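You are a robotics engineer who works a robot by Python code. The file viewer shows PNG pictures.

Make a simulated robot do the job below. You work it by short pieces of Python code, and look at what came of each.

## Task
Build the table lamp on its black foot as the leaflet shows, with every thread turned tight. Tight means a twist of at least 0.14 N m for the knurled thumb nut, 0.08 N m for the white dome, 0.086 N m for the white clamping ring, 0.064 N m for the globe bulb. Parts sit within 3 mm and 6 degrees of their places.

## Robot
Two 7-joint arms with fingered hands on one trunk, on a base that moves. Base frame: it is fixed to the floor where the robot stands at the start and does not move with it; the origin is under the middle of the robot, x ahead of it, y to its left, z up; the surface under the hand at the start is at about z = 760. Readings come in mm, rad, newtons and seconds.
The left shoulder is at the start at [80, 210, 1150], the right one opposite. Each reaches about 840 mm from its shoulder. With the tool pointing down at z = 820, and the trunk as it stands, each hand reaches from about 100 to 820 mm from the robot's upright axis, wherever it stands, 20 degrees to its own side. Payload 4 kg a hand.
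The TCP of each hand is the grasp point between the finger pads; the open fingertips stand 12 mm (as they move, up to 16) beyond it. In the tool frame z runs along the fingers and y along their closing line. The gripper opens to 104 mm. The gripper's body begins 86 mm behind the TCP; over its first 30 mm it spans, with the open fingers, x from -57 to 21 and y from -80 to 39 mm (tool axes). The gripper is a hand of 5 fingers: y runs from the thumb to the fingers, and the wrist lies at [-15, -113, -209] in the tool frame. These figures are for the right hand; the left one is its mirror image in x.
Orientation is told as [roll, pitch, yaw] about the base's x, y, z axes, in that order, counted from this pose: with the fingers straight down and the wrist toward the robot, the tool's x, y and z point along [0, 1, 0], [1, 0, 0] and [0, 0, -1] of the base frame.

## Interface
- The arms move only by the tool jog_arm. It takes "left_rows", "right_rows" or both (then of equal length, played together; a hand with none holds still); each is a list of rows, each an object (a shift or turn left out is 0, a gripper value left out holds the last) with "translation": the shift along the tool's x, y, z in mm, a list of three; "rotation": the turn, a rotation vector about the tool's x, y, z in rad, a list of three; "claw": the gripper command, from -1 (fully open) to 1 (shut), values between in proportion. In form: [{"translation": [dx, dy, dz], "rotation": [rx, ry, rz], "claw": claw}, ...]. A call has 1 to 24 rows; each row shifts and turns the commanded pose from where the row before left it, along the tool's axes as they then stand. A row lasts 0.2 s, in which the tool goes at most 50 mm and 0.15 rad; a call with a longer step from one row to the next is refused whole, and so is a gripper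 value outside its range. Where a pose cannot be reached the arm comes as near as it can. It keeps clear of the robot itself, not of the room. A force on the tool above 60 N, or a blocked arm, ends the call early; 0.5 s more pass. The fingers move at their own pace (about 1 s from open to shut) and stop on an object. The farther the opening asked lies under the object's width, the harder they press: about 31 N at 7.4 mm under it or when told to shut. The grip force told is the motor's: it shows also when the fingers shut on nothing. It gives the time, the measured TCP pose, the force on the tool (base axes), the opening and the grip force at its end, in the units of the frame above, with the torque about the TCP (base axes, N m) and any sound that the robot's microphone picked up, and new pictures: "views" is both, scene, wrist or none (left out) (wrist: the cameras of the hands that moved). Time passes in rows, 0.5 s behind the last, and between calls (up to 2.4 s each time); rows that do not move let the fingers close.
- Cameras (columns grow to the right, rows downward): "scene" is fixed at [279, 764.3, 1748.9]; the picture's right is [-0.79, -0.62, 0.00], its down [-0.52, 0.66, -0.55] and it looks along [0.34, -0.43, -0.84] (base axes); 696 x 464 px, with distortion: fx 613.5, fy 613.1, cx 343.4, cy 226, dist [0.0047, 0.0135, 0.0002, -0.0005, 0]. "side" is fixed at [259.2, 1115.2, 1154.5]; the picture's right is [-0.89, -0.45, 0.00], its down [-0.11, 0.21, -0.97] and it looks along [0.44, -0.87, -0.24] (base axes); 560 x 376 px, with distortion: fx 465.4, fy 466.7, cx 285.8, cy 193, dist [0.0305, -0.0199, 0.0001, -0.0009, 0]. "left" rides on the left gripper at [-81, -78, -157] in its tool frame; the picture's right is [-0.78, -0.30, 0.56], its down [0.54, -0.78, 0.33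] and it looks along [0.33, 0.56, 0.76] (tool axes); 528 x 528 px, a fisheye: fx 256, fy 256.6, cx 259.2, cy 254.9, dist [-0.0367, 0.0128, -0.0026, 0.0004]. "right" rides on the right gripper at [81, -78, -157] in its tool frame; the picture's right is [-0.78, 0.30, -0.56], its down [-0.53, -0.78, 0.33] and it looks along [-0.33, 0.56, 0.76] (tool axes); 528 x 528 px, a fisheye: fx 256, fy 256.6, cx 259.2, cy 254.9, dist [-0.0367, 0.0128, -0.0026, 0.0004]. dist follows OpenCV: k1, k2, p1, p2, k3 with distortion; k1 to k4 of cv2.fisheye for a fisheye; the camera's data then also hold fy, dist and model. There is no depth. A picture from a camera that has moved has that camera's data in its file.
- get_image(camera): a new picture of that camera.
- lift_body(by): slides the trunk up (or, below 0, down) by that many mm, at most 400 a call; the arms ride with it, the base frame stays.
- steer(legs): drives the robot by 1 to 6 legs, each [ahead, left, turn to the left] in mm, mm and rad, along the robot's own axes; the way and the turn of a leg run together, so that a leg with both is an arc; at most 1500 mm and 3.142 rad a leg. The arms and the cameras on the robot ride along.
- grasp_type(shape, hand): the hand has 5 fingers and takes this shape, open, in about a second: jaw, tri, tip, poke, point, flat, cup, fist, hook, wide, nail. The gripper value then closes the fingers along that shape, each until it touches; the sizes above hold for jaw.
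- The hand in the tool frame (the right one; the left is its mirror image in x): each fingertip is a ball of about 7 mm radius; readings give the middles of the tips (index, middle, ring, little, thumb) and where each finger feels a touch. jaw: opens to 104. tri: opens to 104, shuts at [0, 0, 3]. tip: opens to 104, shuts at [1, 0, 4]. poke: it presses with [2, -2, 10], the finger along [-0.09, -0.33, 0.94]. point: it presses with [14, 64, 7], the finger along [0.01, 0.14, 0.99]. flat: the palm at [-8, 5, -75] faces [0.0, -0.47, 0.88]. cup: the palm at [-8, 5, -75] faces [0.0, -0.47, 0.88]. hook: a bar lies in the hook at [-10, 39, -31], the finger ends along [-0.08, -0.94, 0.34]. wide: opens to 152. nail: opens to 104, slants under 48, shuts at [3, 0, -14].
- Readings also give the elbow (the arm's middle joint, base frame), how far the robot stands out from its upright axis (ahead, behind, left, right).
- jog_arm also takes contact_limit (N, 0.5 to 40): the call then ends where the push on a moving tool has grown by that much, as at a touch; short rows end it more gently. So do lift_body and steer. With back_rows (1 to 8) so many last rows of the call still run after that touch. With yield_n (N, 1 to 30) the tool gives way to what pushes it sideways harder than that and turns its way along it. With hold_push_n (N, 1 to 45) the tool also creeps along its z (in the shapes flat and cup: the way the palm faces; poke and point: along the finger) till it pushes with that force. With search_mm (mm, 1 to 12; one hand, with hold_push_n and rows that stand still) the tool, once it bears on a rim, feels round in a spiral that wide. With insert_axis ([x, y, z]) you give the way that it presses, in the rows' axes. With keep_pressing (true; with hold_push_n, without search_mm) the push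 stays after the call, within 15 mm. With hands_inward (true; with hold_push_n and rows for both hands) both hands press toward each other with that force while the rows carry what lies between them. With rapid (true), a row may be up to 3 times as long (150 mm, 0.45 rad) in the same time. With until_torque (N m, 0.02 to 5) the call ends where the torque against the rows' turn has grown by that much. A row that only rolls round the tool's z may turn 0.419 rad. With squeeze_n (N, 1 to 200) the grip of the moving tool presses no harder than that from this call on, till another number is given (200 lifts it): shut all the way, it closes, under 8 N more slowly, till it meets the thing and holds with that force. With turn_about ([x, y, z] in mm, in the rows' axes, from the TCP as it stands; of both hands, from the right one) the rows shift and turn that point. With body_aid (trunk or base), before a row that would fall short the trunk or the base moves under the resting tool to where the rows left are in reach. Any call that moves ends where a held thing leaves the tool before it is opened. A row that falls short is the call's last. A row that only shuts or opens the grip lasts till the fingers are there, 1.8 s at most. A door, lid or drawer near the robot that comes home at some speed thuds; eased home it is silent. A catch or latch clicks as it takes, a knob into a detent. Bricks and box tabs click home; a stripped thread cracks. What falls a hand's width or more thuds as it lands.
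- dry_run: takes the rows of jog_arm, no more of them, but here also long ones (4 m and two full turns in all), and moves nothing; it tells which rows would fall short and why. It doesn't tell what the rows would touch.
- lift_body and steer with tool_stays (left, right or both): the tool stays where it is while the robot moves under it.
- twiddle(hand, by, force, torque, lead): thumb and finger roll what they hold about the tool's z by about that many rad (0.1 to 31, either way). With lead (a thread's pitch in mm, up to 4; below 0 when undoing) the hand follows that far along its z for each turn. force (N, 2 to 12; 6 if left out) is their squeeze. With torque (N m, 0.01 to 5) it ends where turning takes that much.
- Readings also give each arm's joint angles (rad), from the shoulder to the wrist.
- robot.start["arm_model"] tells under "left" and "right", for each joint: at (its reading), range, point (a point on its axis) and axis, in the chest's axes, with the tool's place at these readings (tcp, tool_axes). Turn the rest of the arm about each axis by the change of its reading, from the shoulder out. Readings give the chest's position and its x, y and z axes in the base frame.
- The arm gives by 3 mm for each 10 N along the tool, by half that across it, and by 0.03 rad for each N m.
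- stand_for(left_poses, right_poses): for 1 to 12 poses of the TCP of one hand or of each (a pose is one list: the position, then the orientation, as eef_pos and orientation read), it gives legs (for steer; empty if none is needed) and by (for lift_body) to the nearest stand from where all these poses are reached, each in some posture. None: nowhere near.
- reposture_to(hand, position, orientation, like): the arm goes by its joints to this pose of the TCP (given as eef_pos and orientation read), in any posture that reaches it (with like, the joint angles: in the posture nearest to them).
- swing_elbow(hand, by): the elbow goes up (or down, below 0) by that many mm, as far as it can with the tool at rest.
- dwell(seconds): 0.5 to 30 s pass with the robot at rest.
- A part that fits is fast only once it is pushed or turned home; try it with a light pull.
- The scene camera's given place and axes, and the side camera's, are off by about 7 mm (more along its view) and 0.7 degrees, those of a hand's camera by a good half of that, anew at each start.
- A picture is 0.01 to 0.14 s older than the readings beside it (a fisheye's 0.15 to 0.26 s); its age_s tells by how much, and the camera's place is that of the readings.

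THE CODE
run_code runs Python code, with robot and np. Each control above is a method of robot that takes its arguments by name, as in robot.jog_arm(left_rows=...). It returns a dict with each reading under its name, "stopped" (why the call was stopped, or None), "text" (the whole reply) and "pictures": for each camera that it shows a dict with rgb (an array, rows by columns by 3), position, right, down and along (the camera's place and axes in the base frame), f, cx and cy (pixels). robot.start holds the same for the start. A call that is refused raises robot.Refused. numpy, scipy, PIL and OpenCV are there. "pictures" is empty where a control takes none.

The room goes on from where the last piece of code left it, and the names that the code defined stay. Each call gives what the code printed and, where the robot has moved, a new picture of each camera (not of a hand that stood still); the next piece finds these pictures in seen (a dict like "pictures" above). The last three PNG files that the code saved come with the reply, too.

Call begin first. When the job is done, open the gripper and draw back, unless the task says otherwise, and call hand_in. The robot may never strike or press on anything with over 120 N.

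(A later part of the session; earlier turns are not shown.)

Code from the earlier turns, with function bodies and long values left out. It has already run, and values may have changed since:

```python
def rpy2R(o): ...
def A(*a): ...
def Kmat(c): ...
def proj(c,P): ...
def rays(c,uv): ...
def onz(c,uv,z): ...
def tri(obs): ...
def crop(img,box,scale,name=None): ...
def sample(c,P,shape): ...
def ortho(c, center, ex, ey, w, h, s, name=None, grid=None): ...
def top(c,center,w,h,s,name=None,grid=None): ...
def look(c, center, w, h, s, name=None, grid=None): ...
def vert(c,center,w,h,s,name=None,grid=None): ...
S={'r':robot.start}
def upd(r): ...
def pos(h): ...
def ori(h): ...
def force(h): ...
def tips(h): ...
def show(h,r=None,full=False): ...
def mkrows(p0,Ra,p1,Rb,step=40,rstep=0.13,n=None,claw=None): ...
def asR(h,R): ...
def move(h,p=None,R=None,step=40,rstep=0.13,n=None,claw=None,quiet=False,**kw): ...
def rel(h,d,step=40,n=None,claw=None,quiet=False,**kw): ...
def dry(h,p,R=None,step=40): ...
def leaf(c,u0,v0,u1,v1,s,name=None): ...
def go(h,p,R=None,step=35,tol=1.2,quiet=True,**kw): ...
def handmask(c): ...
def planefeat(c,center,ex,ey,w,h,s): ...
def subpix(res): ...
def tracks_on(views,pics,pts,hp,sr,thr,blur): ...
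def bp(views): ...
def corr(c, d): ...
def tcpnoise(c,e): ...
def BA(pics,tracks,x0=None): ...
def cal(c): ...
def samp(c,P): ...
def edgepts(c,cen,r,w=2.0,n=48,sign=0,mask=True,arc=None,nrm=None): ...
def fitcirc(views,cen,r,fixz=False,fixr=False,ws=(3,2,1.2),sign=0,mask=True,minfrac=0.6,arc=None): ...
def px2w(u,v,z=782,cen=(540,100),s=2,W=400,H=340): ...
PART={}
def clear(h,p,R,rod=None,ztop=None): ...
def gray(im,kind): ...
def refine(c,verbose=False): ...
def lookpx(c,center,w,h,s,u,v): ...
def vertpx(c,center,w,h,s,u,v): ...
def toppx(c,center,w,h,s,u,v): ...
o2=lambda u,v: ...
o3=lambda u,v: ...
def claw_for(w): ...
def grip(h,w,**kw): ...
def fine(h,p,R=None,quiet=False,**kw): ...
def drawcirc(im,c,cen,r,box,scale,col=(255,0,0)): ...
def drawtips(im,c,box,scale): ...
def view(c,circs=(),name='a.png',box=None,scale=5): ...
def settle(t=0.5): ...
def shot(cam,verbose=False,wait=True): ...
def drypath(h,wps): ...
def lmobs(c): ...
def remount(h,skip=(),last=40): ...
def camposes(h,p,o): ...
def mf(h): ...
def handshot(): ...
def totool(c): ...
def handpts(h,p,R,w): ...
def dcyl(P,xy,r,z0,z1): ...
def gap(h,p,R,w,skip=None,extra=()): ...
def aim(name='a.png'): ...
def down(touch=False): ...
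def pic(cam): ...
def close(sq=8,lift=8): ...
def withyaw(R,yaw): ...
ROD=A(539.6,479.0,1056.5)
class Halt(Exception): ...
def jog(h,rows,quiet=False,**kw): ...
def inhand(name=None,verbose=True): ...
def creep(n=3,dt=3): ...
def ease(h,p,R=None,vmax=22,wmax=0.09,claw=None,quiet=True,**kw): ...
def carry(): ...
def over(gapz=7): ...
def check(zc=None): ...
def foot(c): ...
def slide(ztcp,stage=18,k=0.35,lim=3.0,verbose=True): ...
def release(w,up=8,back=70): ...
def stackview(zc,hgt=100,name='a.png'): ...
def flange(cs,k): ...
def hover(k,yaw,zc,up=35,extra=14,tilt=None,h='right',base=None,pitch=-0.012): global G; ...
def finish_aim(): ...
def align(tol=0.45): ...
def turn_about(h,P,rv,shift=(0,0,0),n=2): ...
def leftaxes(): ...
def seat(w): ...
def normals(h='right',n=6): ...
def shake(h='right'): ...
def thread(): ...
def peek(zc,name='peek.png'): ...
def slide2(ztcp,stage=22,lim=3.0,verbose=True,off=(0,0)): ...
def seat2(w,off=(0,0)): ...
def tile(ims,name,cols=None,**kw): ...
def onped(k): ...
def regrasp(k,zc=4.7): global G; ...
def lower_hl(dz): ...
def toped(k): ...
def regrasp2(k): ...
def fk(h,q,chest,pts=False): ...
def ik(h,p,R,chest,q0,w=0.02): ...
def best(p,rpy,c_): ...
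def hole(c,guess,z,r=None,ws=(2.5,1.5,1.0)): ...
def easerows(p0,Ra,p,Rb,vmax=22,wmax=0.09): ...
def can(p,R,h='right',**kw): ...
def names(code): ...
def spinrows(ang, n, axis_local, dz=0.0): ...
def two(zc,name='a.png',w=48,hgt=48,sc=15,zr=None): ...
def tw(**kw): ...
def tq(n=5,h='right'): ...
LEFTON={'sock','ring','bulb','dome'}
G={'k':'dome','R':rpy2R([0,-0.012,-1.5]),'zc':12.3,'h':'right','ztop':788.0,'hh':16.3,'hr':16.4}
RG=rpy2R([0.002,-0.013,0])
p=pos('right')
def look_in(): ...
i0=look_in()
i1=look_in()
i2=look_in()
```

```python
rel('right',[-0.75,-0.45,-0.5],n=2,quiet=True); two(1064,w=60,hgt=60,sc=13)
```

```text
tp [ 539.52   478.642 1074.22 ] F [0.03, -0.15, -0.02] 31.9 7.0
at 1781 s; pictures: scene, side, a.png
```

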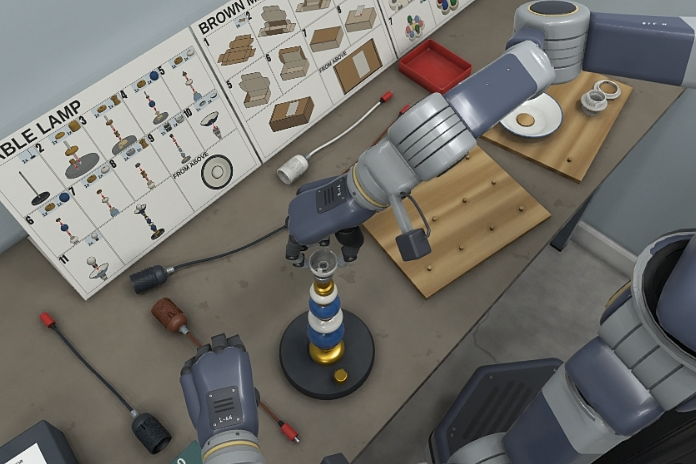

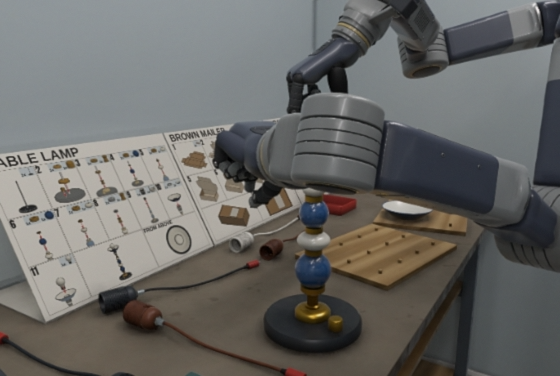

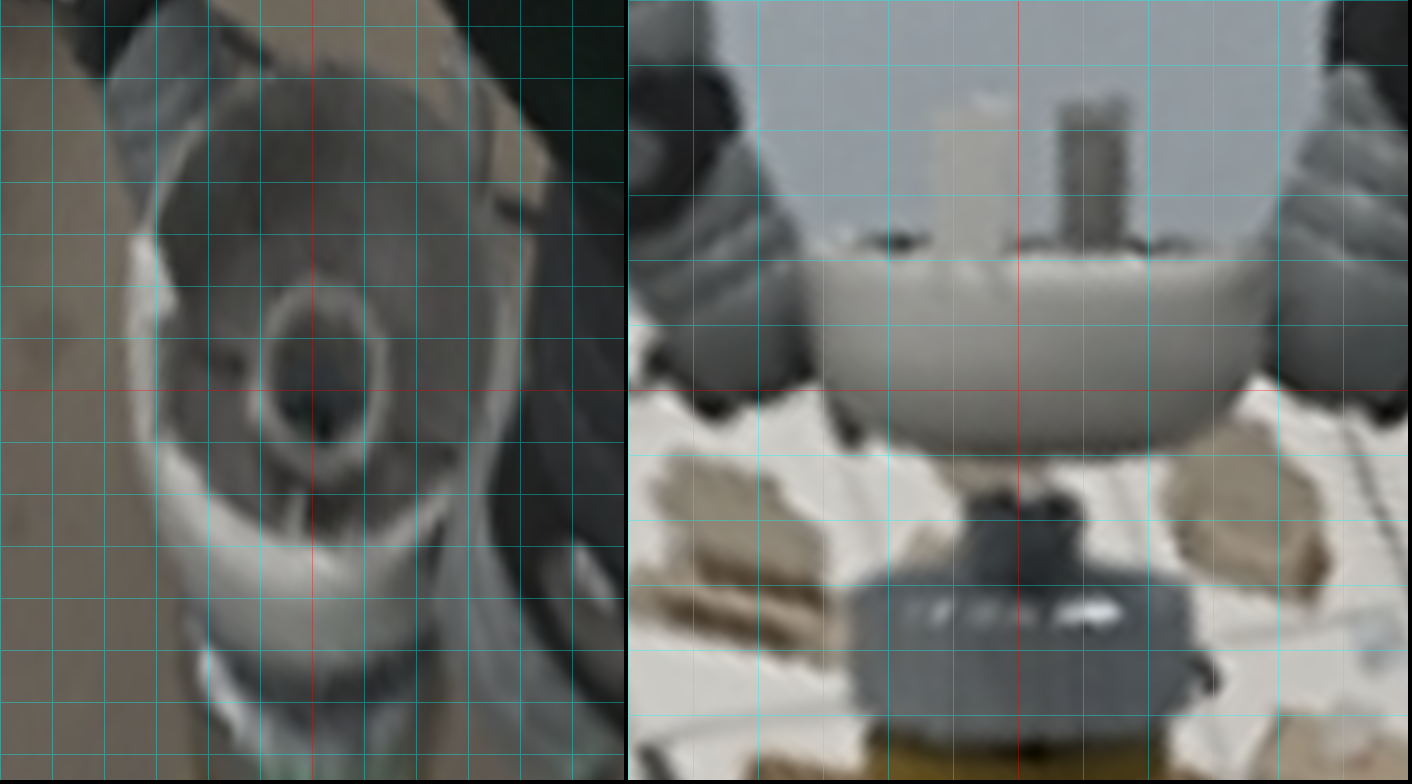

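```python
rel('right',[0.45,0.4,-1.0],n=2,quiet=True); c=shot('right'); print(c['tp'])
r=rel('right',[0,0,-10],step=0.5,contact_limit=2.0); print(mf('right')); two(1060,w=60,hgt=60,sc=13)
```

```text
[ 540.922  479.279 1072.933]
right t 1785.5 pos [541.0, 479.3, 1068.3] rpy [0.0, -0.009, 0.753] F [1.1, 0.8, 0.2] T [0.0, 0.0, 0.02] open 31.5 grip 7.5 stop stopped in row 13 (right hand): the force on the tool changed by as much as was asked; the commanded pose now lies on the row's line, as far along as the tool got
    {'right_touch': [[1.1, 16.0, 3.3], None, None, None, [-1.0, -18.1, 1.7]], "right joints allow a turn about the tool's z of": [1.396, -1.571], 'stopped in row 13 (right hand)': "the force on the tool changed by as much as was asked; the commanded pose now lies on the row's line, as far along as the tool got"}
[-0.27  0.15  0.31]
tp [ 541.128  479.018 1068.532] F [-0.94, 0.18, -0.52] 31.5 6.7
at 1787 s; pictures: scene, right, side, a.png
```

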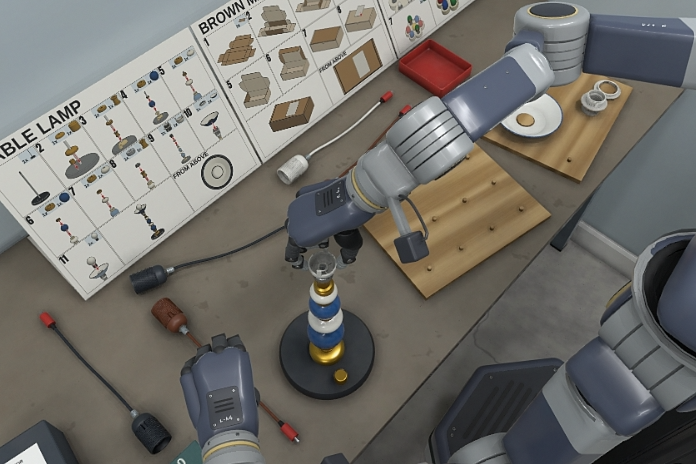

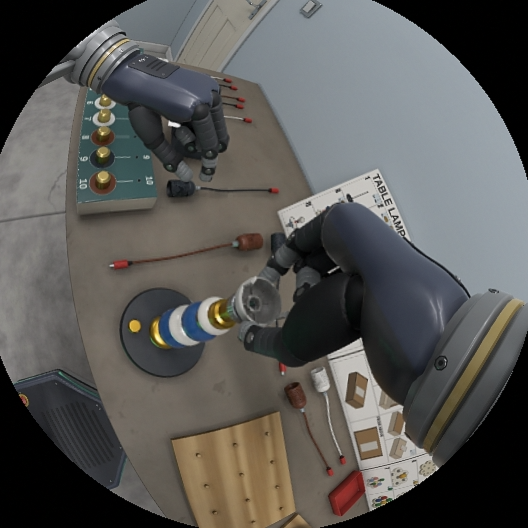

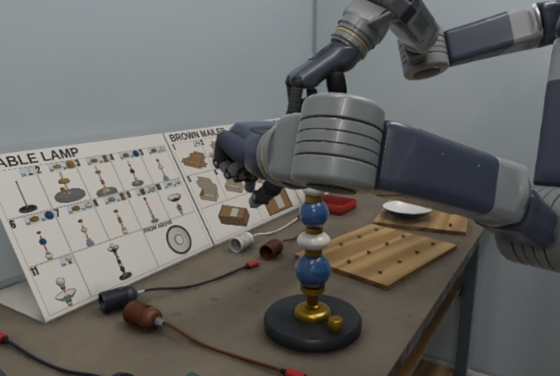

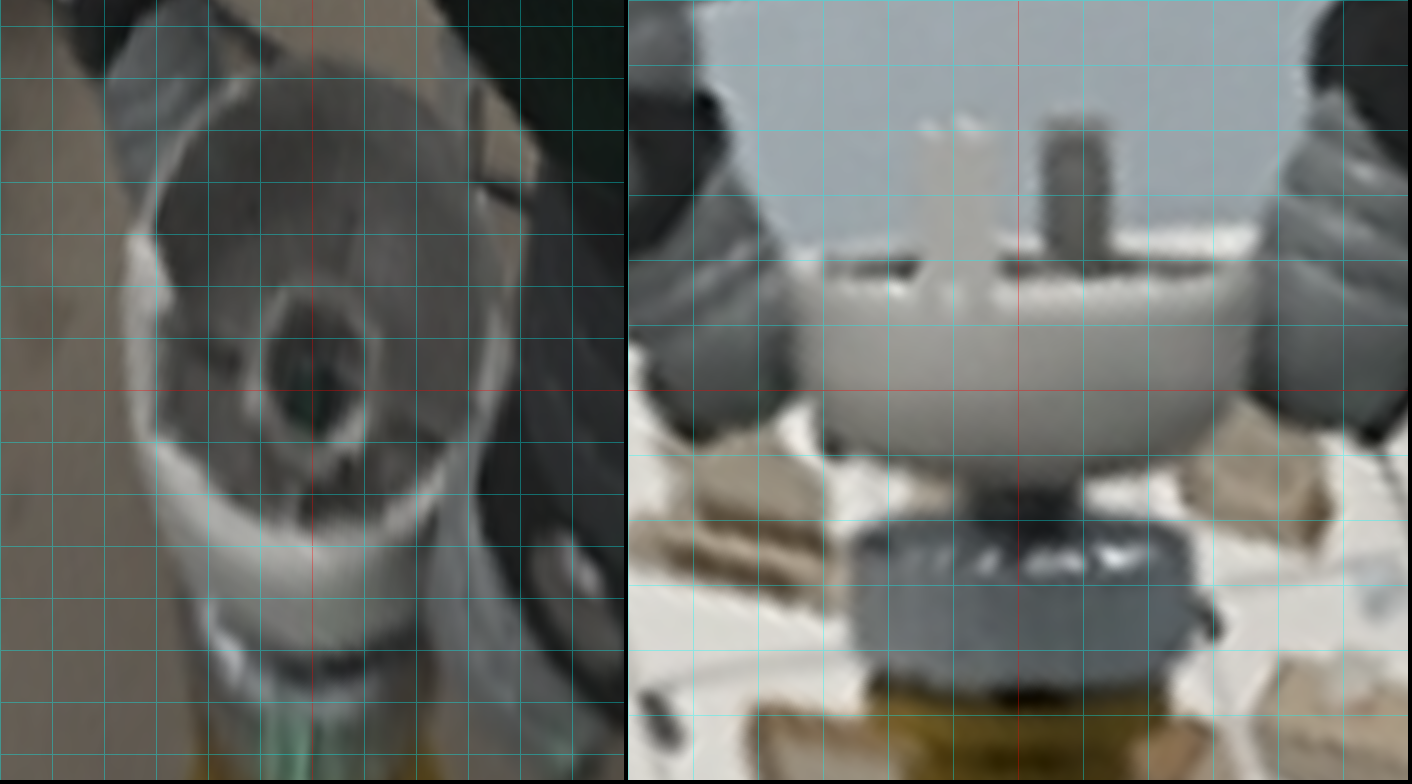

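```python
r=rel('right',[-0.2,0,-3],step=0.3,contact_limit=2.5); T_,F_=tq(2); print(T_,F_); two(1060,w=60,hgt=60,sc=13)
```

```text
right t 1788.3 pos [541.2, 479.3, 1068.3] rpy [-0.002, -0.009, 0.751] F [0.6, -0.1, -0.4] T [-0.01, -0.02, -0.02] open 31.5 grip 6.6 stop stopped in row 6 (right hand): the force on the tool changed by as much as was asked; the commanded pose now lies on the row's line, as far along as the tool got
    {'right_touch': [[1.6, 15.7, 2.7], None, None, None, [-0.5, -18.6, 2.0]], "right joints allow a turn about the tool's z of": [1.396, -1.571], 'stopped in row 6 (right hand)': "the force on the tool changed by as much as was asked; the commanded pose now lies on the row's line, as far along as the tool got"}
[ 0.   -0.01 -0.01] [ 0.6   -0.045  0.515]
tp [ 540.901  479.186 1068.32 ] F [0.64, -0.16, 0.22] 31.5 7.1
at 1790 s; pictures: scene, side, a.png
```

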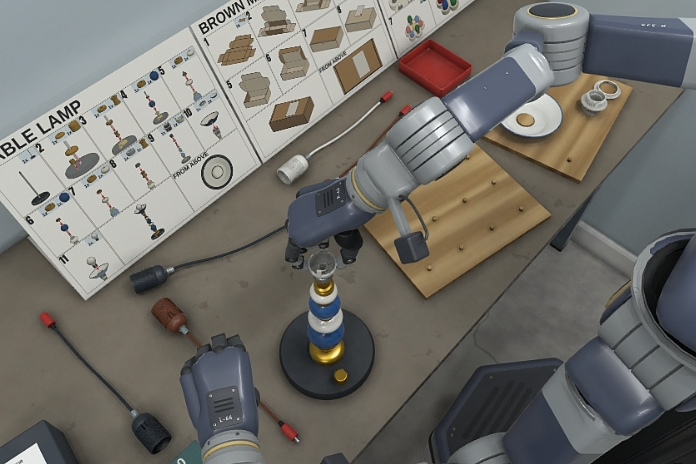

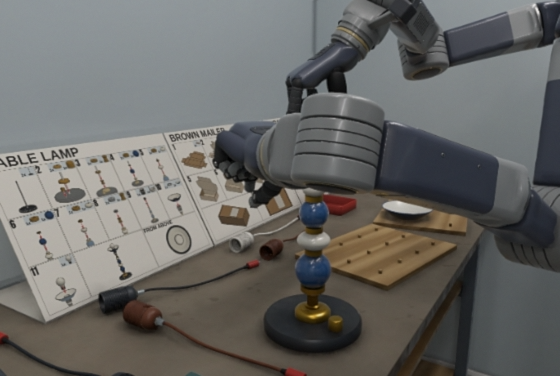

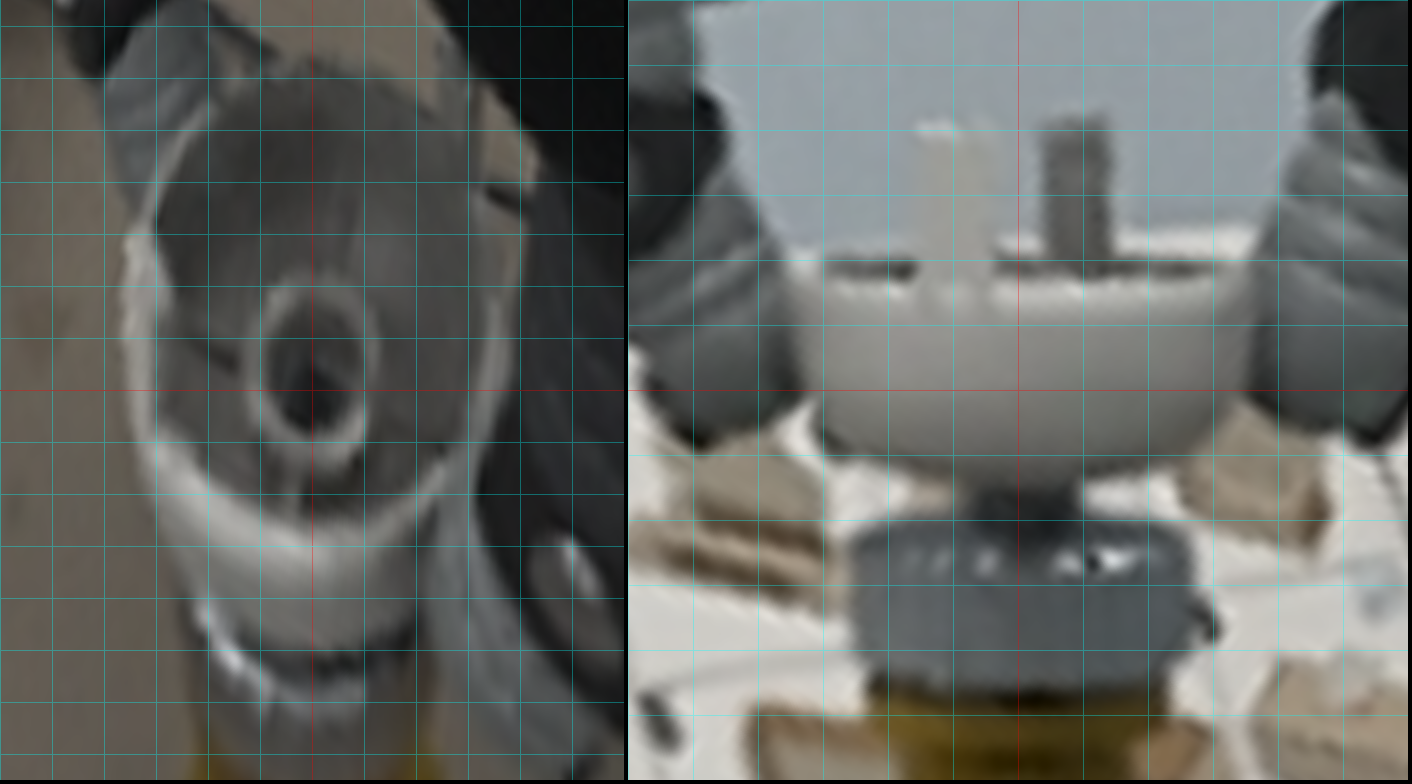

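```python
import datetime, inspect
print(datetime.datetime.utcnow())
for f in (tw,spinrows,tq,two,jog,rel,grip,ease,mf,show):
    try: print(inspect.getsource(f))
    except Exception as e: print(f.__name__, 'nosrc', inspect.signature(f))
print(pos('right'), ori('right'))
two(1062,70,70,8)
```

```text
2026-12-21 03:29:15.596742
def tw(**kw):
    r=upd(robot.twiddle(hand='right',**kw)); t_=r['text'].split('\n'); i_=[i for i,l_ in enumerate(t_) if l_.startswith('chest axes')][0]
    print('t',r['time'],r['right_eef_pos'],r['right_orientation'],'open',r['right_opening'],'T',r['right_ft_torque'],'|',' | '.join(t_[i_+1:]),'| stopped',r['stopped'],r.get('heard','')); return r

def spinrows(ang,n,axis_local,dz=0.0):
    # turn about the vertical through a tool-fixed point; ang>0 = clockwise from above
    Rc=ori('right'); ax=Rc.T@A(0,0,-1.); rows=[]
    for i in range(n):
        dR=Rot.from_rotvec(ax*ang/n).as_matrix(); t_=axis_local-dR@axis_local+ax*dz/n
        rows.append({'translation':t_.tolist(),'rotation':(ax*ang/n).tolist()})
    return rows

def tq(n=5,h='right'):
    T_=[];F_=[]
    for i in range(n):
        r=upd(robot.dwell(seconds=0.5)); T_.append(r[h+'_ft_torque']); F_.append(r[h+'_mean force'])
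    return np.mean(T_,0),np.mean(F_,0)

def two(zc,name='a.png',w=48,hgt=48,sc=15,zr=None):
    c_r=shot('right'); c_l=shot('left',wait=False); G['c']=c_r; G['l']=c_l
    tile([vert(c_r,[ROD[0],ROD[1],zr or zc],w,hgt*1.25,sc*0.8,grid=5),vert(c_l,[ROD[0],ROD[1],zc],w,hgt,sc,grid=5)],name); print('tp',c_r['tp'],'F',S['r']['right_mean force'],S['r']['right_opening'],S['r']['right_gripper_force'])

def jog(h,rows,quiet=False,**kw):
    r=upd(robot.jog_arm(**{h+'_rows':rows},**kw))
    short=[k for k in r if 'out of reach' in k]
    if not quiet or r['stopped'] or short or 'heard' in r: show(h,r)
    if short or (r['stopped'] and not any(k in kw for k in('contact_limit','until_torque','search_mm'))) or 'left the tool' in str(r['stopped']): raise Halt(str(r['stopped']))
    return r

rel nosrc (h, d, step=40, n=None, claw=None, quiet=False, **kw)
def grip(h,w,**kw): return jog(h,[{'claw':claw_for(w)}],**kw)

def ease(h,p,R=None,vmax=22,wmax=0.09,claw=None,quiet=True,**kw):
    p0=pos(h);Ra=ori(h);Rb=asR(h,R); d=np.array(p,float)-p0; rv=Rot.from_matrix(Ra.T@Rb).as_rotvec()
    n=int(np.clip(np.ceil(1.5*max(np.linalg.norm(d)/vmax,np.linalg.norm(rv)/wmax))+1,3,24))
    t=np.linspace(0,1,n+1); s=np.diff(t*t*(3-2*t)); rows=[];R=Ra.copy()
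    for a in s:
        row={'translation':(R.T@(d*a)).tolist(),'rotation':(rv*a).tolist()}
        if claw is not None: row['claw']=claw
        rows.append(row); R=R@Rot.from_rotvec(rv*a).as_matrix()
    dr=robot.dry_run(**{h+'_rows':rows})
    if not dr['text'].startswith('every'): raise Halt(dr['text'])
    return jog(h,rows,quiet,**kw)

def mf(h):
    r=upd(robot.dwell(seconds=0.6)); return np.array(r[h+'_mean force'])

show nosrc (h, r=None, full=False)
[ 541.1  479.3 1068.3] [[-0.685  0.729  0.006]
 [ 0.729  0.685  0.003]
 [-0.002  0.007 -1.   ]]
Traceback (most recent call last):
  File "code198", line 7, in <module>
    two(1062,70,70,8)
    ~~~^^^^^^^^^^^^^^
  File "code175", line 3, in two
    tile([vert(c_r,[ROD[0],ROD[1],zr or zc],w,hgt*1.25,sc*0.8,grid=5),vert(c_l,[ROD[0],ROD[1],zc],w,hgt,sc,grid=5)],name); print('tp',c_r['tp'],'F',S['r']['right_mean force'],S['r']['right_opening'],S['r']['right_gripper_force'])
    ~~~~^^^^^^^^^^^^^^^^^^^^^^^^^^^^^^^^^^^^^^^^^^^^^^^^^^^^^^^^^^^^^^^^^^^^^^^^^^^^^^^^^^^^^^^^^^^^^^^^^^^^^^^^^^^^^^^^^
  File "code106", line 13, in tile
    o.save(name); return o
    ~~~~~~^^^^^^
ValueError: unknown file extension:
at 1790 s; pictures: scene, side
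```

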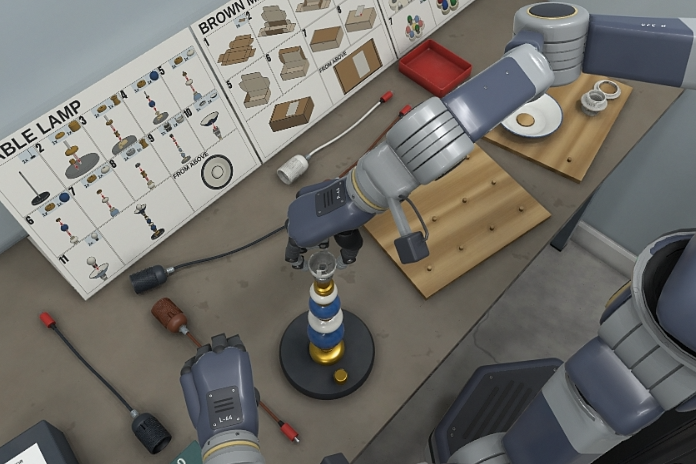

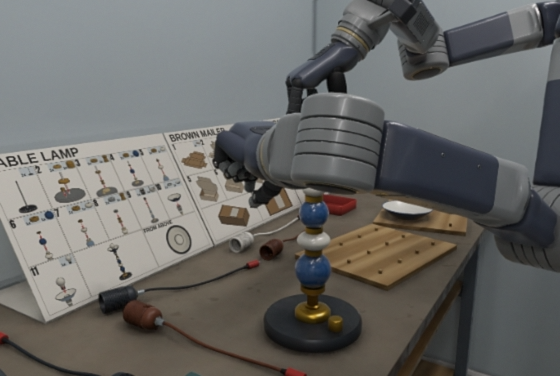

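```python
two(1062,'a.png',60,60,12)
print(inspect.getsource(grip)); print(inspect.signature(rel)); 
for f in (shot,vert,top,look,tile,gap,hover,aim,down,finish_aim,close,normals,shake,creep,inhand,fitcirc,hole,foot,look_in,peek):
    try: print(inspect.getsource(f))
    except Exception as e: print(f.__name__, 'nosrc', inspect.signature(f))
```

```text
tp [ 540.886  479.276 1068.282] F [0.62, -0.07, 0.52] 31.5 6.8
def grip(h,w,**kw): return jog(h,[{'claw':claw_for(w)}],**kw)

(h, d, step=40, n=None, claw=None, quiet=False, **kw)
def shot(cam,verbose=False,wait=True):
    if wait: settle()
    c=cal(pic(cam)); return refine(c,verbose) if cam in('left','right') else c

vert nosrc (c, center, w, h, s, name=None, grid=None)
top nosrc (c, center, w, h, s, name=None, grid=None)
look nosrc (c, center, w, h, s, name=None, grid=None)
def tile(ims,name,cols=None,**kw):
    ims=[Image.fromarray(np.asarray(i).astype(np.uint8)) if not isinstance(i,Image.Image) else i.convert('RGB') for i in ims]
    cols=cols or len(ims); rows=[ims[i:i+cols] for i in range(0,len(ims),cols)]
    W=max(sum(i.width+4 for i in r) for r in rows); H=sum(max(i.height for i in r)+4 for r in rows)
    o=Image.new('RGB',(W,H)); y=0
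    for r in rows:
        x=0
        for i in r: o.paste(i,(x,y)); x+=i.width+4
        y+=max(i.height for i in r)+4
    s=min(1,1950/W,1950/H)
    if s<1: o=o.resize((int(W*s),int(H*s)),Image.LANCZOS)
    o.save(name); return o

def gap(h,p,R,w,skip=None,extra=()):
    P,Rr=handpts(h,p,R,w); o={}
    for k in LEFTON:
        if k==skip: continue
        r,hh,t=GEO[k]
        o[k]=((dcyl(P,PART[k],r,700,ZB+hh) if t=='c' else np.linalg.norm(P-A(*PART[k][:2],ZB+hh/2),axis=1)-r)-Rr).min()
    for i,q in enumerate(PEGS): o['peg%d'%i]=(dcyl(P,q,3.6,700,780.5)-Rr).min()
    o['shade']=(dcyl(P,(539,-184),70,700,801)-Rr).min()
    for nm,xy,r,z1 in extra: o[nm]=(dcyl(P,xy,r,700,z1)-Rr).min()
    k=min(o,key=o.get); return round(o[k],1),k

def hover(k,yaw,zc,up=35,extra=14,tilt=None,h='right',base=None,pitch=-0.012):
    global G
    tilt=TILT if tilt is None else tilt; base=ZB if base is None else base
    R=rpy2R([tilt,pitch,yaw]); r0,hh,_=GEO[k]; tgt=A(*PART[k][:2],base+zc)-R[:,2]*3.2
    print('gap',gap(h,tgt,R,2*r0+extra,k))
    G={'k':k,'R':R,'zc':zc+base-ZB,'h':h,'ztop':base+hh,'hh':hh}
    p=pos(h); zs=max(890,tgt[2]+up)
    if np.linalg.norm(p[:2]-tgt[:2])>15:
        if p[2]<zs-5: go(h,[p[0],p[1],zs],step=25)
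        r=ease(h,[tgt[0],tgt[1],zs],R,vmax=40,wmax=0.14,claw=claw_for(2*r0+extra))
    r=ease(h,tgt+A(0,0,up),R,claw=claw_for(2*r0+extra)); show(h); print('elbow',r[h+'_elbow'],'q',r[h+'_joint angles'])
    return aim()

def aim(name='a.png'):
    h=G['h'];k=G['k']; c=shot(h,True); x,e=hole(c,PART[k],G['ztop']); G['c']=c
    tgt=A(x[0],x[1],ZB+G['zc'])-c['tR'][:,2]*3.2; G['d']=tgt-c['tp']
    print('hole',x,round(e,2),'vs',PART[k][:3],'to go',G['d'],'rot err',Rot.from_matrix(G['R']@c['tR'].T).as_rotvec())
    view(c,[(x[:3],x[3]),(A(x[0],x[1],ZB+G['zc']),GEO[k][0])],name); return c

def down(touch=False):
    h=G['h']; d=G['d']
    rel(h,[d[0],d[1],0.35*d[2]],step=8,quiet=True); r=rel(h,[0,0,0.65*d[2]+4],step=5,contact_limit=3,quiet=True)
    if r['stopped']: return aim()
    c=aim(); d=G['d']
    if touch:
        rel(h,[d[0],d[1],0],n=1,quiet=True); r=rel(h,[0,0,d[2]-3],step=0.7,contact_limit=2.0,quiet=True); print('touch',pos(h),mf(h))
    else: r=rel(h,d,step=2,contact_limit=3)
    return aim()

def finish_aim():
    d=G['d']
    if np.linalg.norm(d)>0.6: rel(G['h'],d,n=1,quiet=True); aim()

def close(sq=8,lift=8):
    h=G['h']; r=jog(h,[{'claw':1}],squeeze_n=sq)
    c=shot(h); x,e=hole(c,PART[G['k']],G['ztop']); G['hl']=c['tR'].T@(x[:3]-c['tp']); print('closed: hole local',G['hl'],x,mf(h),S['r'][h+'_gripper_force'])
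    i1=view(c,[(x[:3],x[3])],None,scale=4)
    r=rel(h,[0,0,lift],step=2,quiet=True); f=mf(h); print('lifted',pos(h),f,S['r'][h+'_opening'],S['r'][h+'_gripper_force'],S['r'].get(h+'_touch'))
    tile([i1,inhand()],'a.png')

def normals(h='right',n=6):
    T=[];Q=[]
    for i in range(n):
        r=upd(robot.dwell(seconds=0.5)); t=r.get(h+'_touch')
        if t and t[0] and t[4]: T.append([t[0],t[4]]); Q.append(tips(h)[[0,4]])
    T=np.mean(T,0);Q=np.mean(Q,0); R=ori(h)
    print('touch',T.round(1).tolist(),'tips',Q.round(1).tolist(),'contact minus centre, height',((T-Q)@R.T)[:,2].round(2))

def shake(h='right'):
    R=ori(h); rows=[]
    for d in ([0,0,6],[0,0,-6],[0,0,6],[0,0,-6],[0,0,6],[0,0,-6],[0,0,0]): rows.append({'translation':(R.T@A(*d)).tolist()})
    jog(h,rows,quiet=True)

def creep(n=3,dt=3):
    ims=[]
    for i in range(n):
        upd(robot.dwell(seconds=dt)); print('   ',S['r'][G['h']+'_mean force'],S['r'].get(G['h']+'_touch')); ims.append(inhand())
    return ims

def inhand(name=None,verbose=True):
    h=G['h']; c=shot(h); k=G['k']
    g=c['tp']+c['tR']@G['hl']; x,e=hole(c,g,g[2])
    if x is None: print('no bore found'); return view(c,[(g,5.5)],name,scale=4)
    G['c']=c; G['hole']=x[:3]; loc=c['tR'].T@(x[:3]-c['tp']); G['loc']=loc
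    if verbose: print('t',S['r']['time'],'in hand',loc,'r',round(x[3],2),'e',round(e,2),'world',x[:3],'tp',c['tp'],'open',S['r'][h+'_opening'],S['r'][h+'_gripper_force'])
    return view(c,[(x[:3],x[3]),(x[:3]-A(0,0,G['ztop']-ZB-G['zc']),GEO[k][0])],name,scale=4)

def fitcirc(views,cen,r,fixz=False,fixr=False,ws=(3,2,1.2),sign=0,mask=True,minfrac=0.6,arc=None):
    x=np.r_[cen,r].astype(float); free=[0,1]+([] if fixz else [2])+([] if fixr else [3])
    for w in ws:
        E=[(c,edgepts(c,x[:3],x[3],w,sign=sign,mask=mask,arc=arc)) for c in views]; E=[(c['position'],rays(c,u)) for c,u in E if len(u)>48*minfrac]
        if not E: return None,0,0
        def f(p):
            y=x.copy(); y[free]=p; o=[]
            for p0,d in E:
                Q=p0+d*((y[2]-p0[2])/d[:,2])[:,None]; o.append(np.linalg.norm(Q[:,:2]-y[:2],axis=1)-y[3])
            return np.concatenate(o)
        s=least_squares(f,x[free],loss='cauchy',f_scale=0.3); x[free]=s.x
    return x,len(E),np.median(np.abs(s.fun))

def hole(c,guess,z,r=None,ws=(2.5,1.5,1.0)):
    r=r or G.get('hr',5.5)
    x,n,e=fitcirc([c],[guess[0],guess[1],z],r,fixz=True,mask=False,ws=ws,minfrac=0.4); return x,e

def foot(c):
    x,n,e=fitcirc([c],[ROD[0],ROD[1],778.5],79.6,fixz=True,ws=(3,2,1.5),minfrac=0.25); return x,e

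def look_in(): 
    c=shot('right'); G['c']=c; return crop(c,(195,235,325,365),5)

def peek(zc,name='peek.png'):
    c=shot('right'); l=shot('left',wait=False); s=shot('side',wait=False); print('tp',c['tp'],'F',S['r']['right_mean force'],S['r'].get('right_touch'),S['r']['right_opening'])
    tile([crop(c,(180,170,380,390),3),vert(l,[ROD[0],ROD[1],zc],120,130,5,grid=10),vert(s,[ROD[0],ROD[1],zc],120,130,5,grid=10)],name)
at 1791 s; pictures: scene, side, a.png
```

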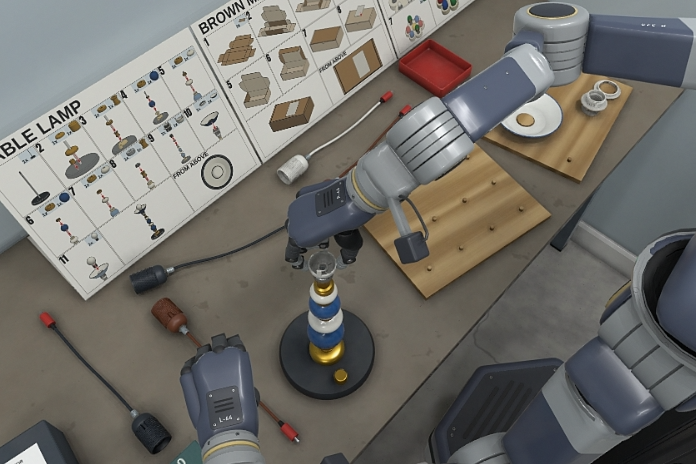

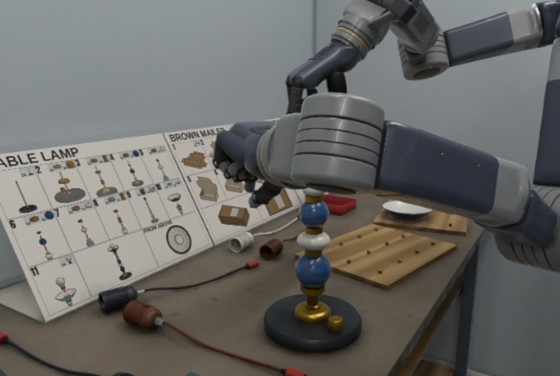

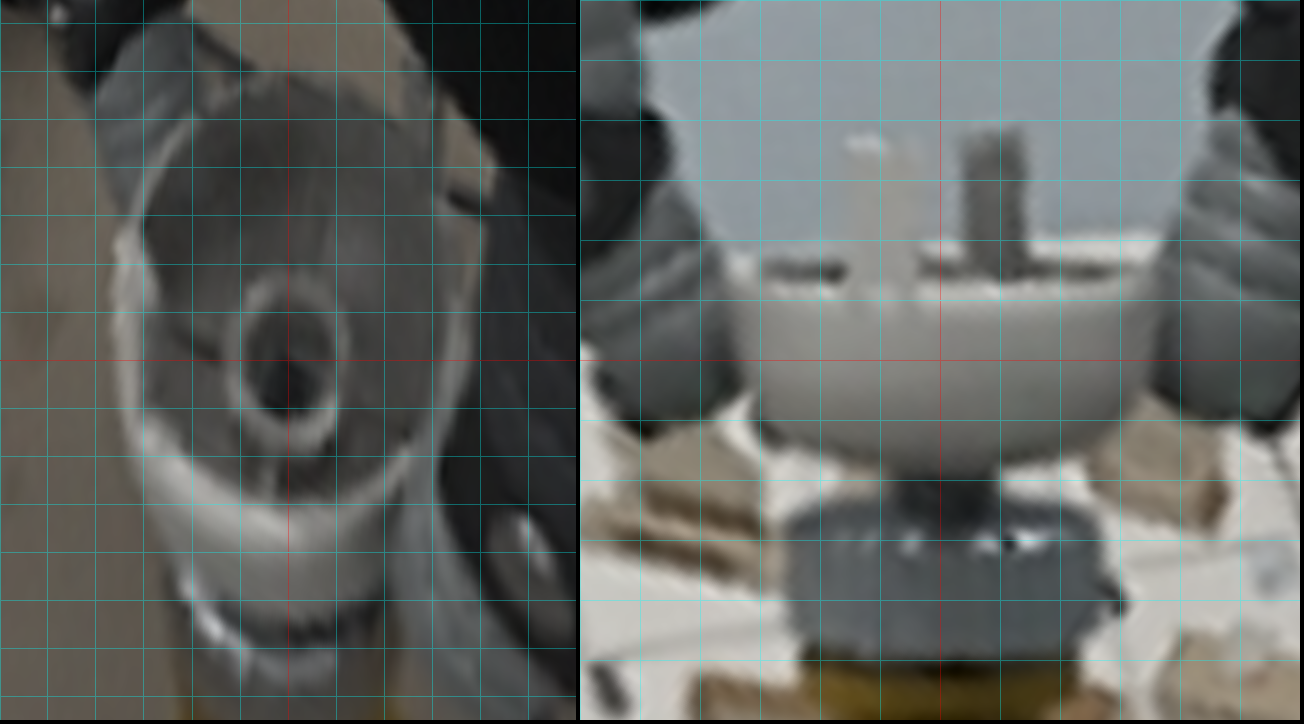

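```python
c=shot('right'); axl=c['tR'].T@(A(ROD[0],ROD[1],c['tp'][2])-c['tp']); print(axl)
T0,F0=tq(3); print(T0,F0)
rows=spinrows(1.3,16,axl,dz=0.7); print(robot.dry_run(right_rows=rows)['text'][:200])
r=jog('right',rows,until_torque=0.1)
print(tq(3))
two(1062,'a.png',60,60,12)
```

```text
[ 0.688 -1.062 -0.011]
[-0.007  0.017  0.023] [ 0.647 -0.183  0.23 ]
every row is in reach
right fingertips at the last pose, as now bent (base frame): [[557.0, 467.0, 1064.0], [531.0, 472.0, 1126.0], [521.0, 459.0, 1133.0], [515.0, 449.0, 1138.0], [517.0, 491.0, 1065.
right t 1796.7 pos [539.0, 478.5, 1068.3] rpy [0.003, -0.002, -0.554] F [1.4, -0.6, -1.2] T [-0.04, -0.04, 0.02] open 31.2 grip 7.0 stop None
    {'right_touch': [[1.3, 16.8, 3.3], None, None, None, [0.3, -17.1, 2.0]], "right joints allow a turn about the tool's z of": [0.175, -2.793]}
(array([ 0.003, -0.027,  0.04 ]), array([ 1.173, -0.12 , -0.557]))
tp [ 538.612  478.901 1068.931] F [1.15, -0.08, -0.43] 31.2 7.4
at 1799 s; pictures: scene, right, side, a.png
```

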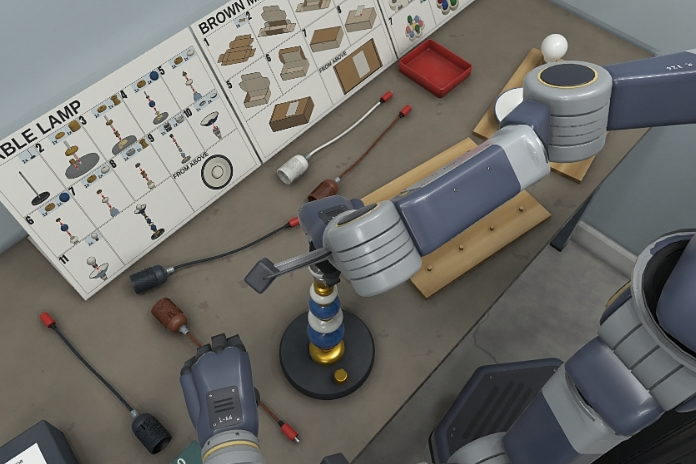

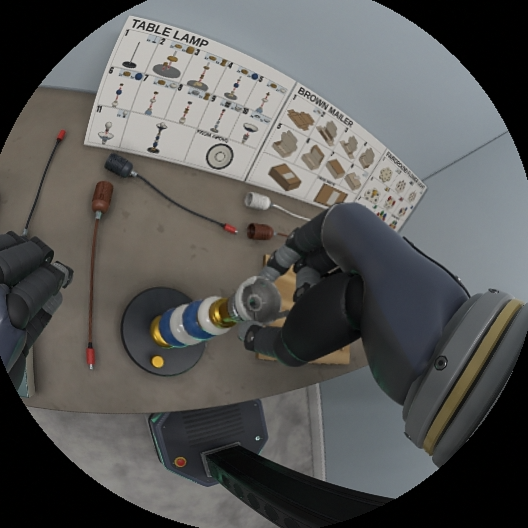

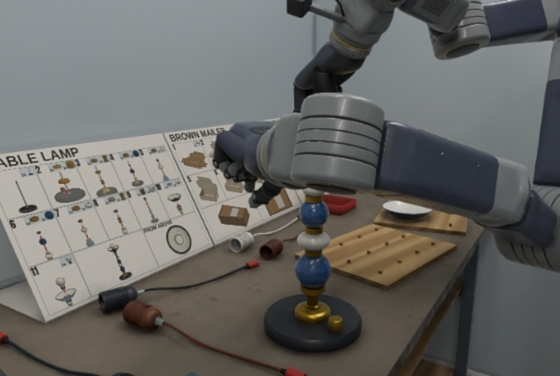

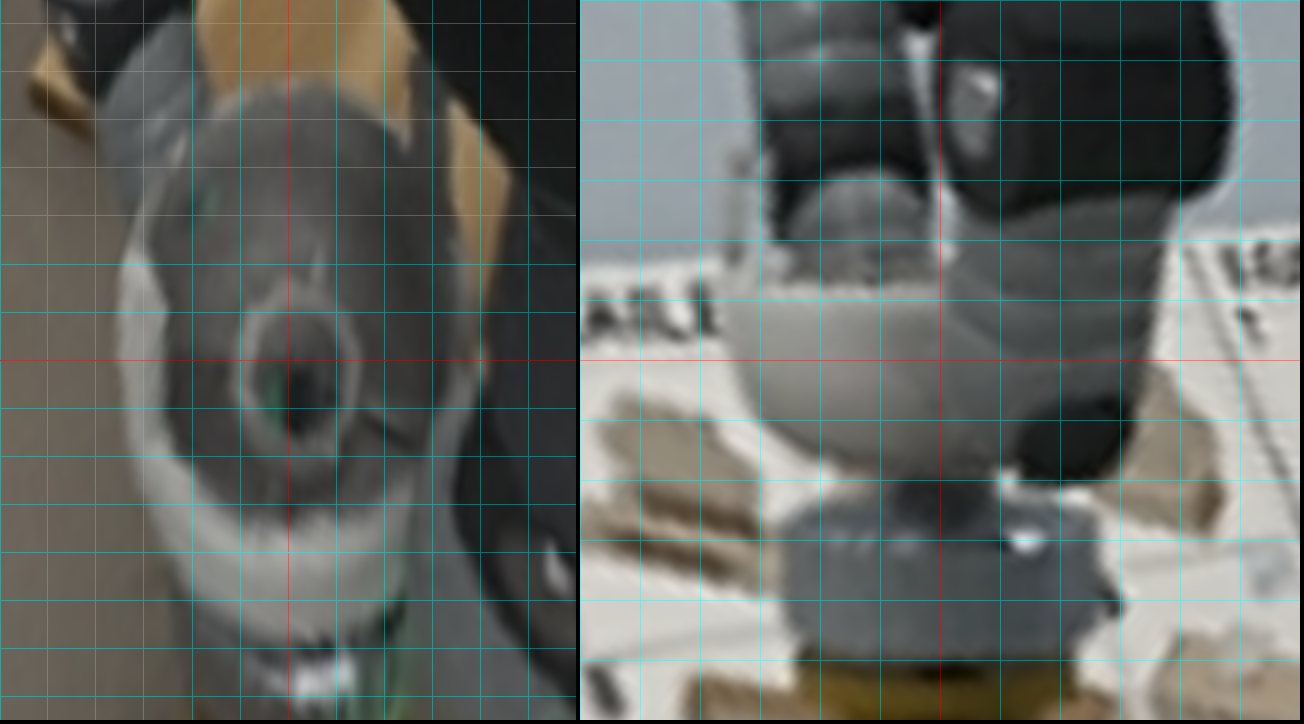

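```python
print(pos('right'),mf('right'))
r=rel('right',[0,0,0.8],n=2,quiet=True); print(pos('right'),mf('right'))
l=shot('left'); i1=vert(l,[ROD[0],ROD[1],1062],60,60,12,grid=5)
r=rel('right',[0,0,-1.0],n=2,quiet=True); print(pos('right'),mf('right'))
l=shot('left'); i2=vert(l,[ROD[0],ROD[1],1062],60,60,12,grid=5)
tile([i1,i2],'a.png')
```

```text
[ 539.   478.6 1068.2] [ 0.92  0.27 -0.85]
[ 538.9  478.1 1068.5] [ 0.89  2.16 -2.13]
[ 539.2  478.1 1068.4] [ 0.02  1.99 -0.98]
at 1803 s; pictures: scene, side, a.png
```

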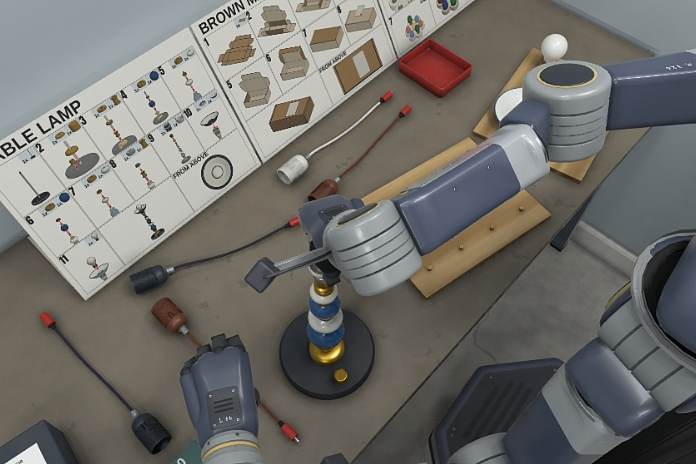

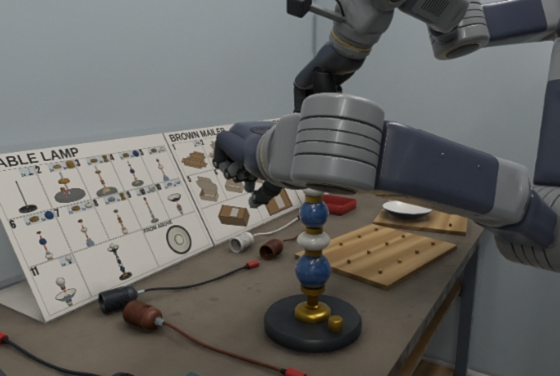

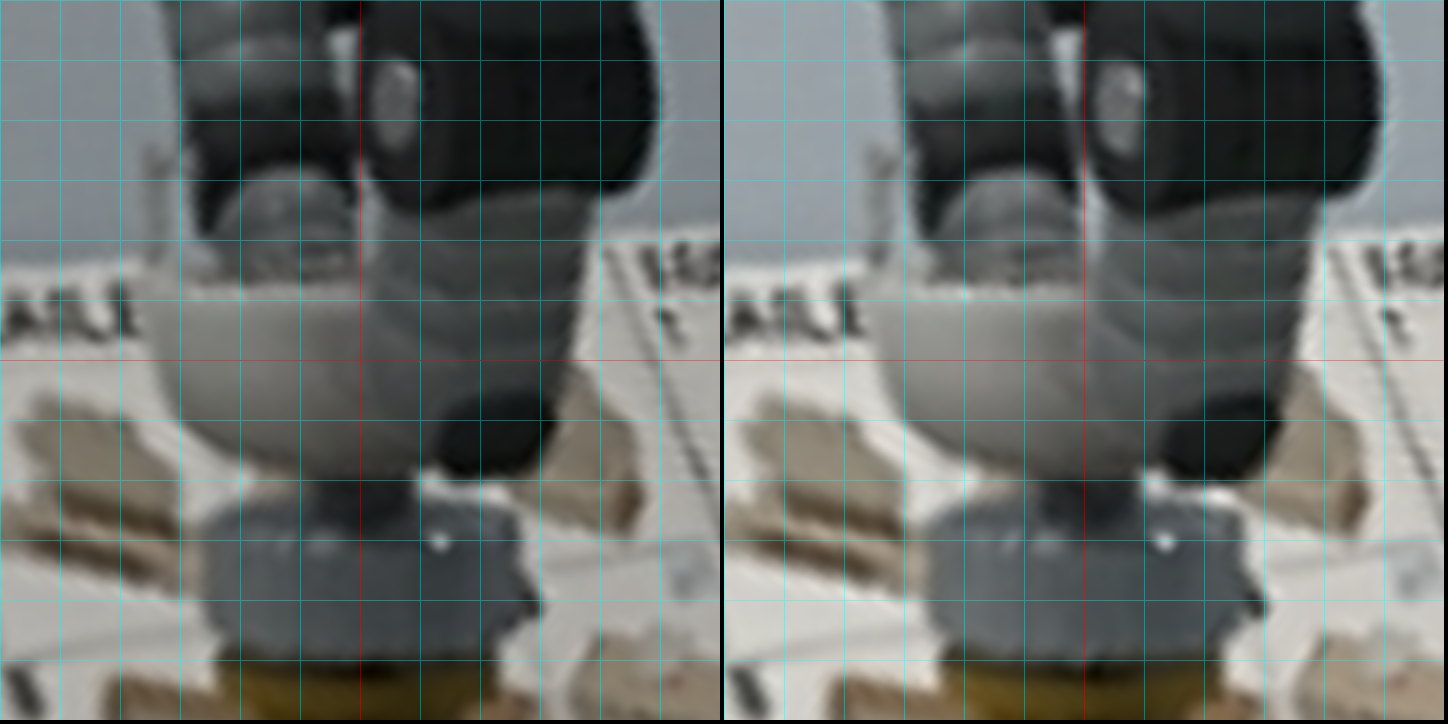

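```python
r=rel('right',[0,0.5,-0.3],n=2,quiet=True); print(pos('right'),mf('right'))
grip('right',42)
r=ease('right',[540.2,479.0,1067.8],rpy2R([0.003,-0.005,0.75]),wmax=0.12); show('right')
T0,F0=tq(6); print(T0,F0)
two(1062,'a.png',60,60,12)
```

```text
[ 539.3  478.4 1068. ] [0.63 1.3  0.89]
right t 1805.8 pos [537.8, 477.8, 1067.4] rpy [0.002, -0.001, -0.549] F [0.1, -0.1, -1.1] T [-0.01, -0.02, -0.01] open 41.2 grip 0.2 stop None
    {'left_mean force': [0.09, 0.09, -0.1], 'right_mean force': [0.07, 0.04, 0.41], "right joints allow a turn about the tool's z of": [0.175, -2.793]}
right t 1810.2 pos [541.3, 479.3, 1067.5] rpy [-0.003, -0.001, 0.745] F [-0.4, -0.7, -1.1] T [0.04, -0.01, 0.02] open 41.2 grip 0.0 stop None
    {"right joints allow a turn about the tool's z of": [1.396, -1.571]}
[-0.01   0.01  -0.003] [ 0.273 -0.005 -0.123]
tp [ 541.446  478.267 1067.688] F [-0.27, 0.15, 0.12] 41.2 0.0
at 1814 s; pictures: scene, right, side, a.png
```

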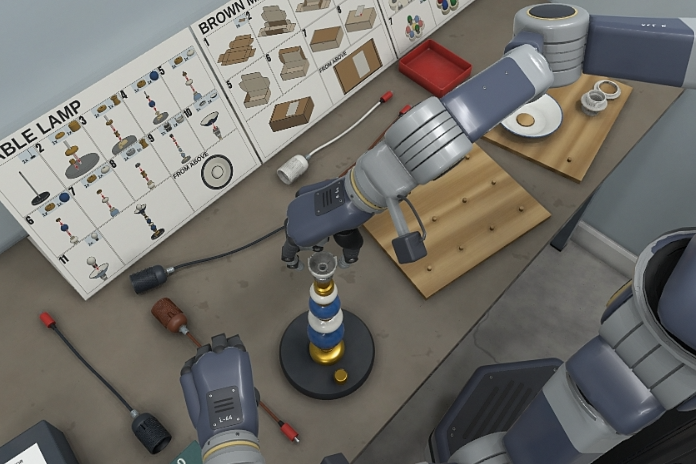

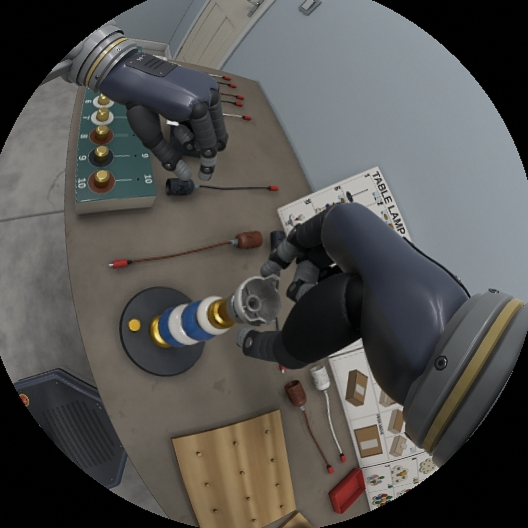

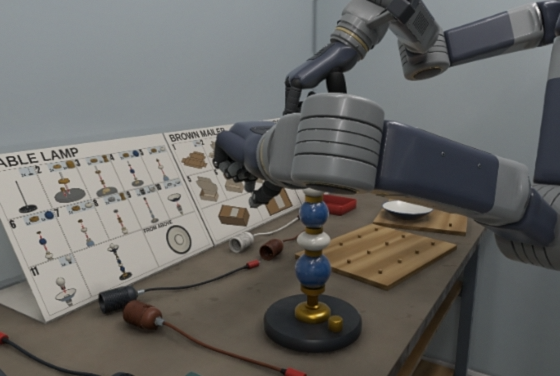

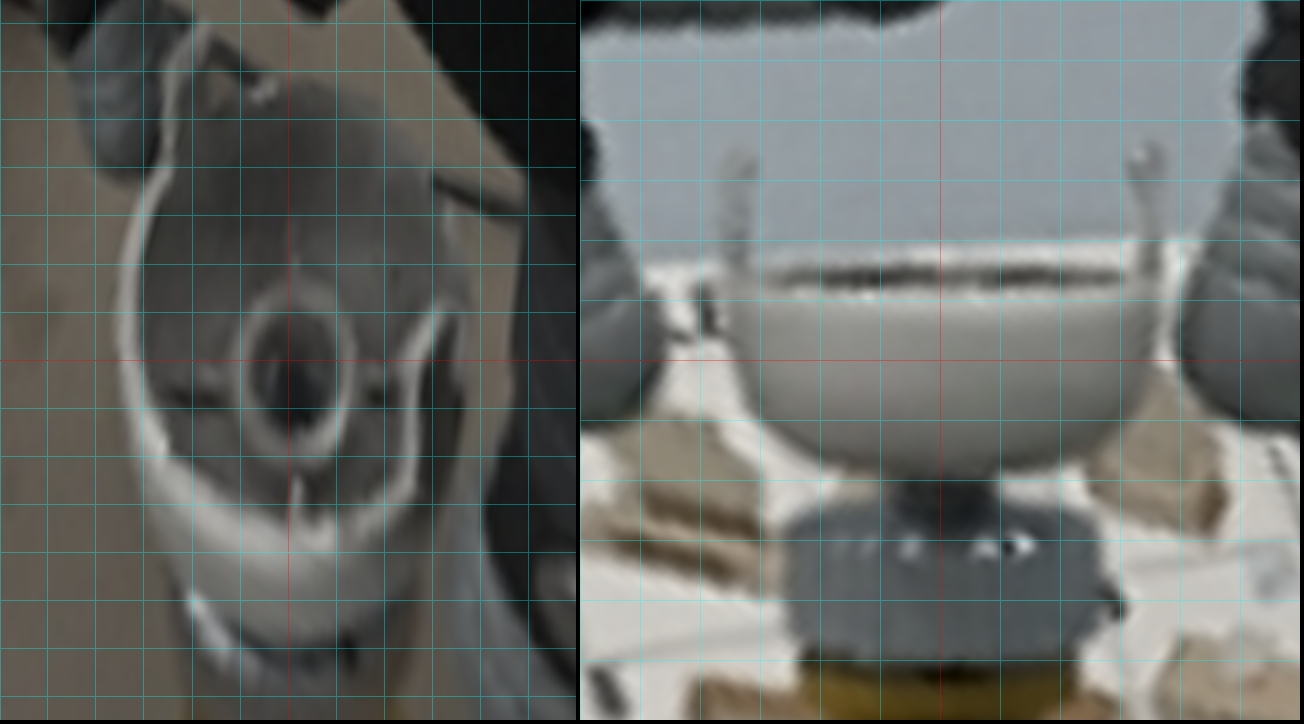

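```python
r=rel('right',[-1.15,-0.9,0],n=2,quiet=True); print(pos('right'))
l=shot('left'); i1=vert(l,[ROD[0],ROD[1],1062],60,60,12,grid=5)
r=tw(by=3.14,force=5,lead=1.5,torque=0.06)
l=shot('left'); i2=vert(l,[ROD[0],ROD[1],1062],60,60,12,grid=5)
tile([i1,i2],'a.png')
```

```text
[ 540.6  478.5 1066.9]
t 1827.7 [540.8, 478.5, 1066.6] [-0.002, 0.0, 0.754] open 34.6 T [0.01, 0.02, -0.03] | fingers rolled: 3.107 | strokes: 5 | stopped None
at 1828 s; pictures: scene, side, a.png
```

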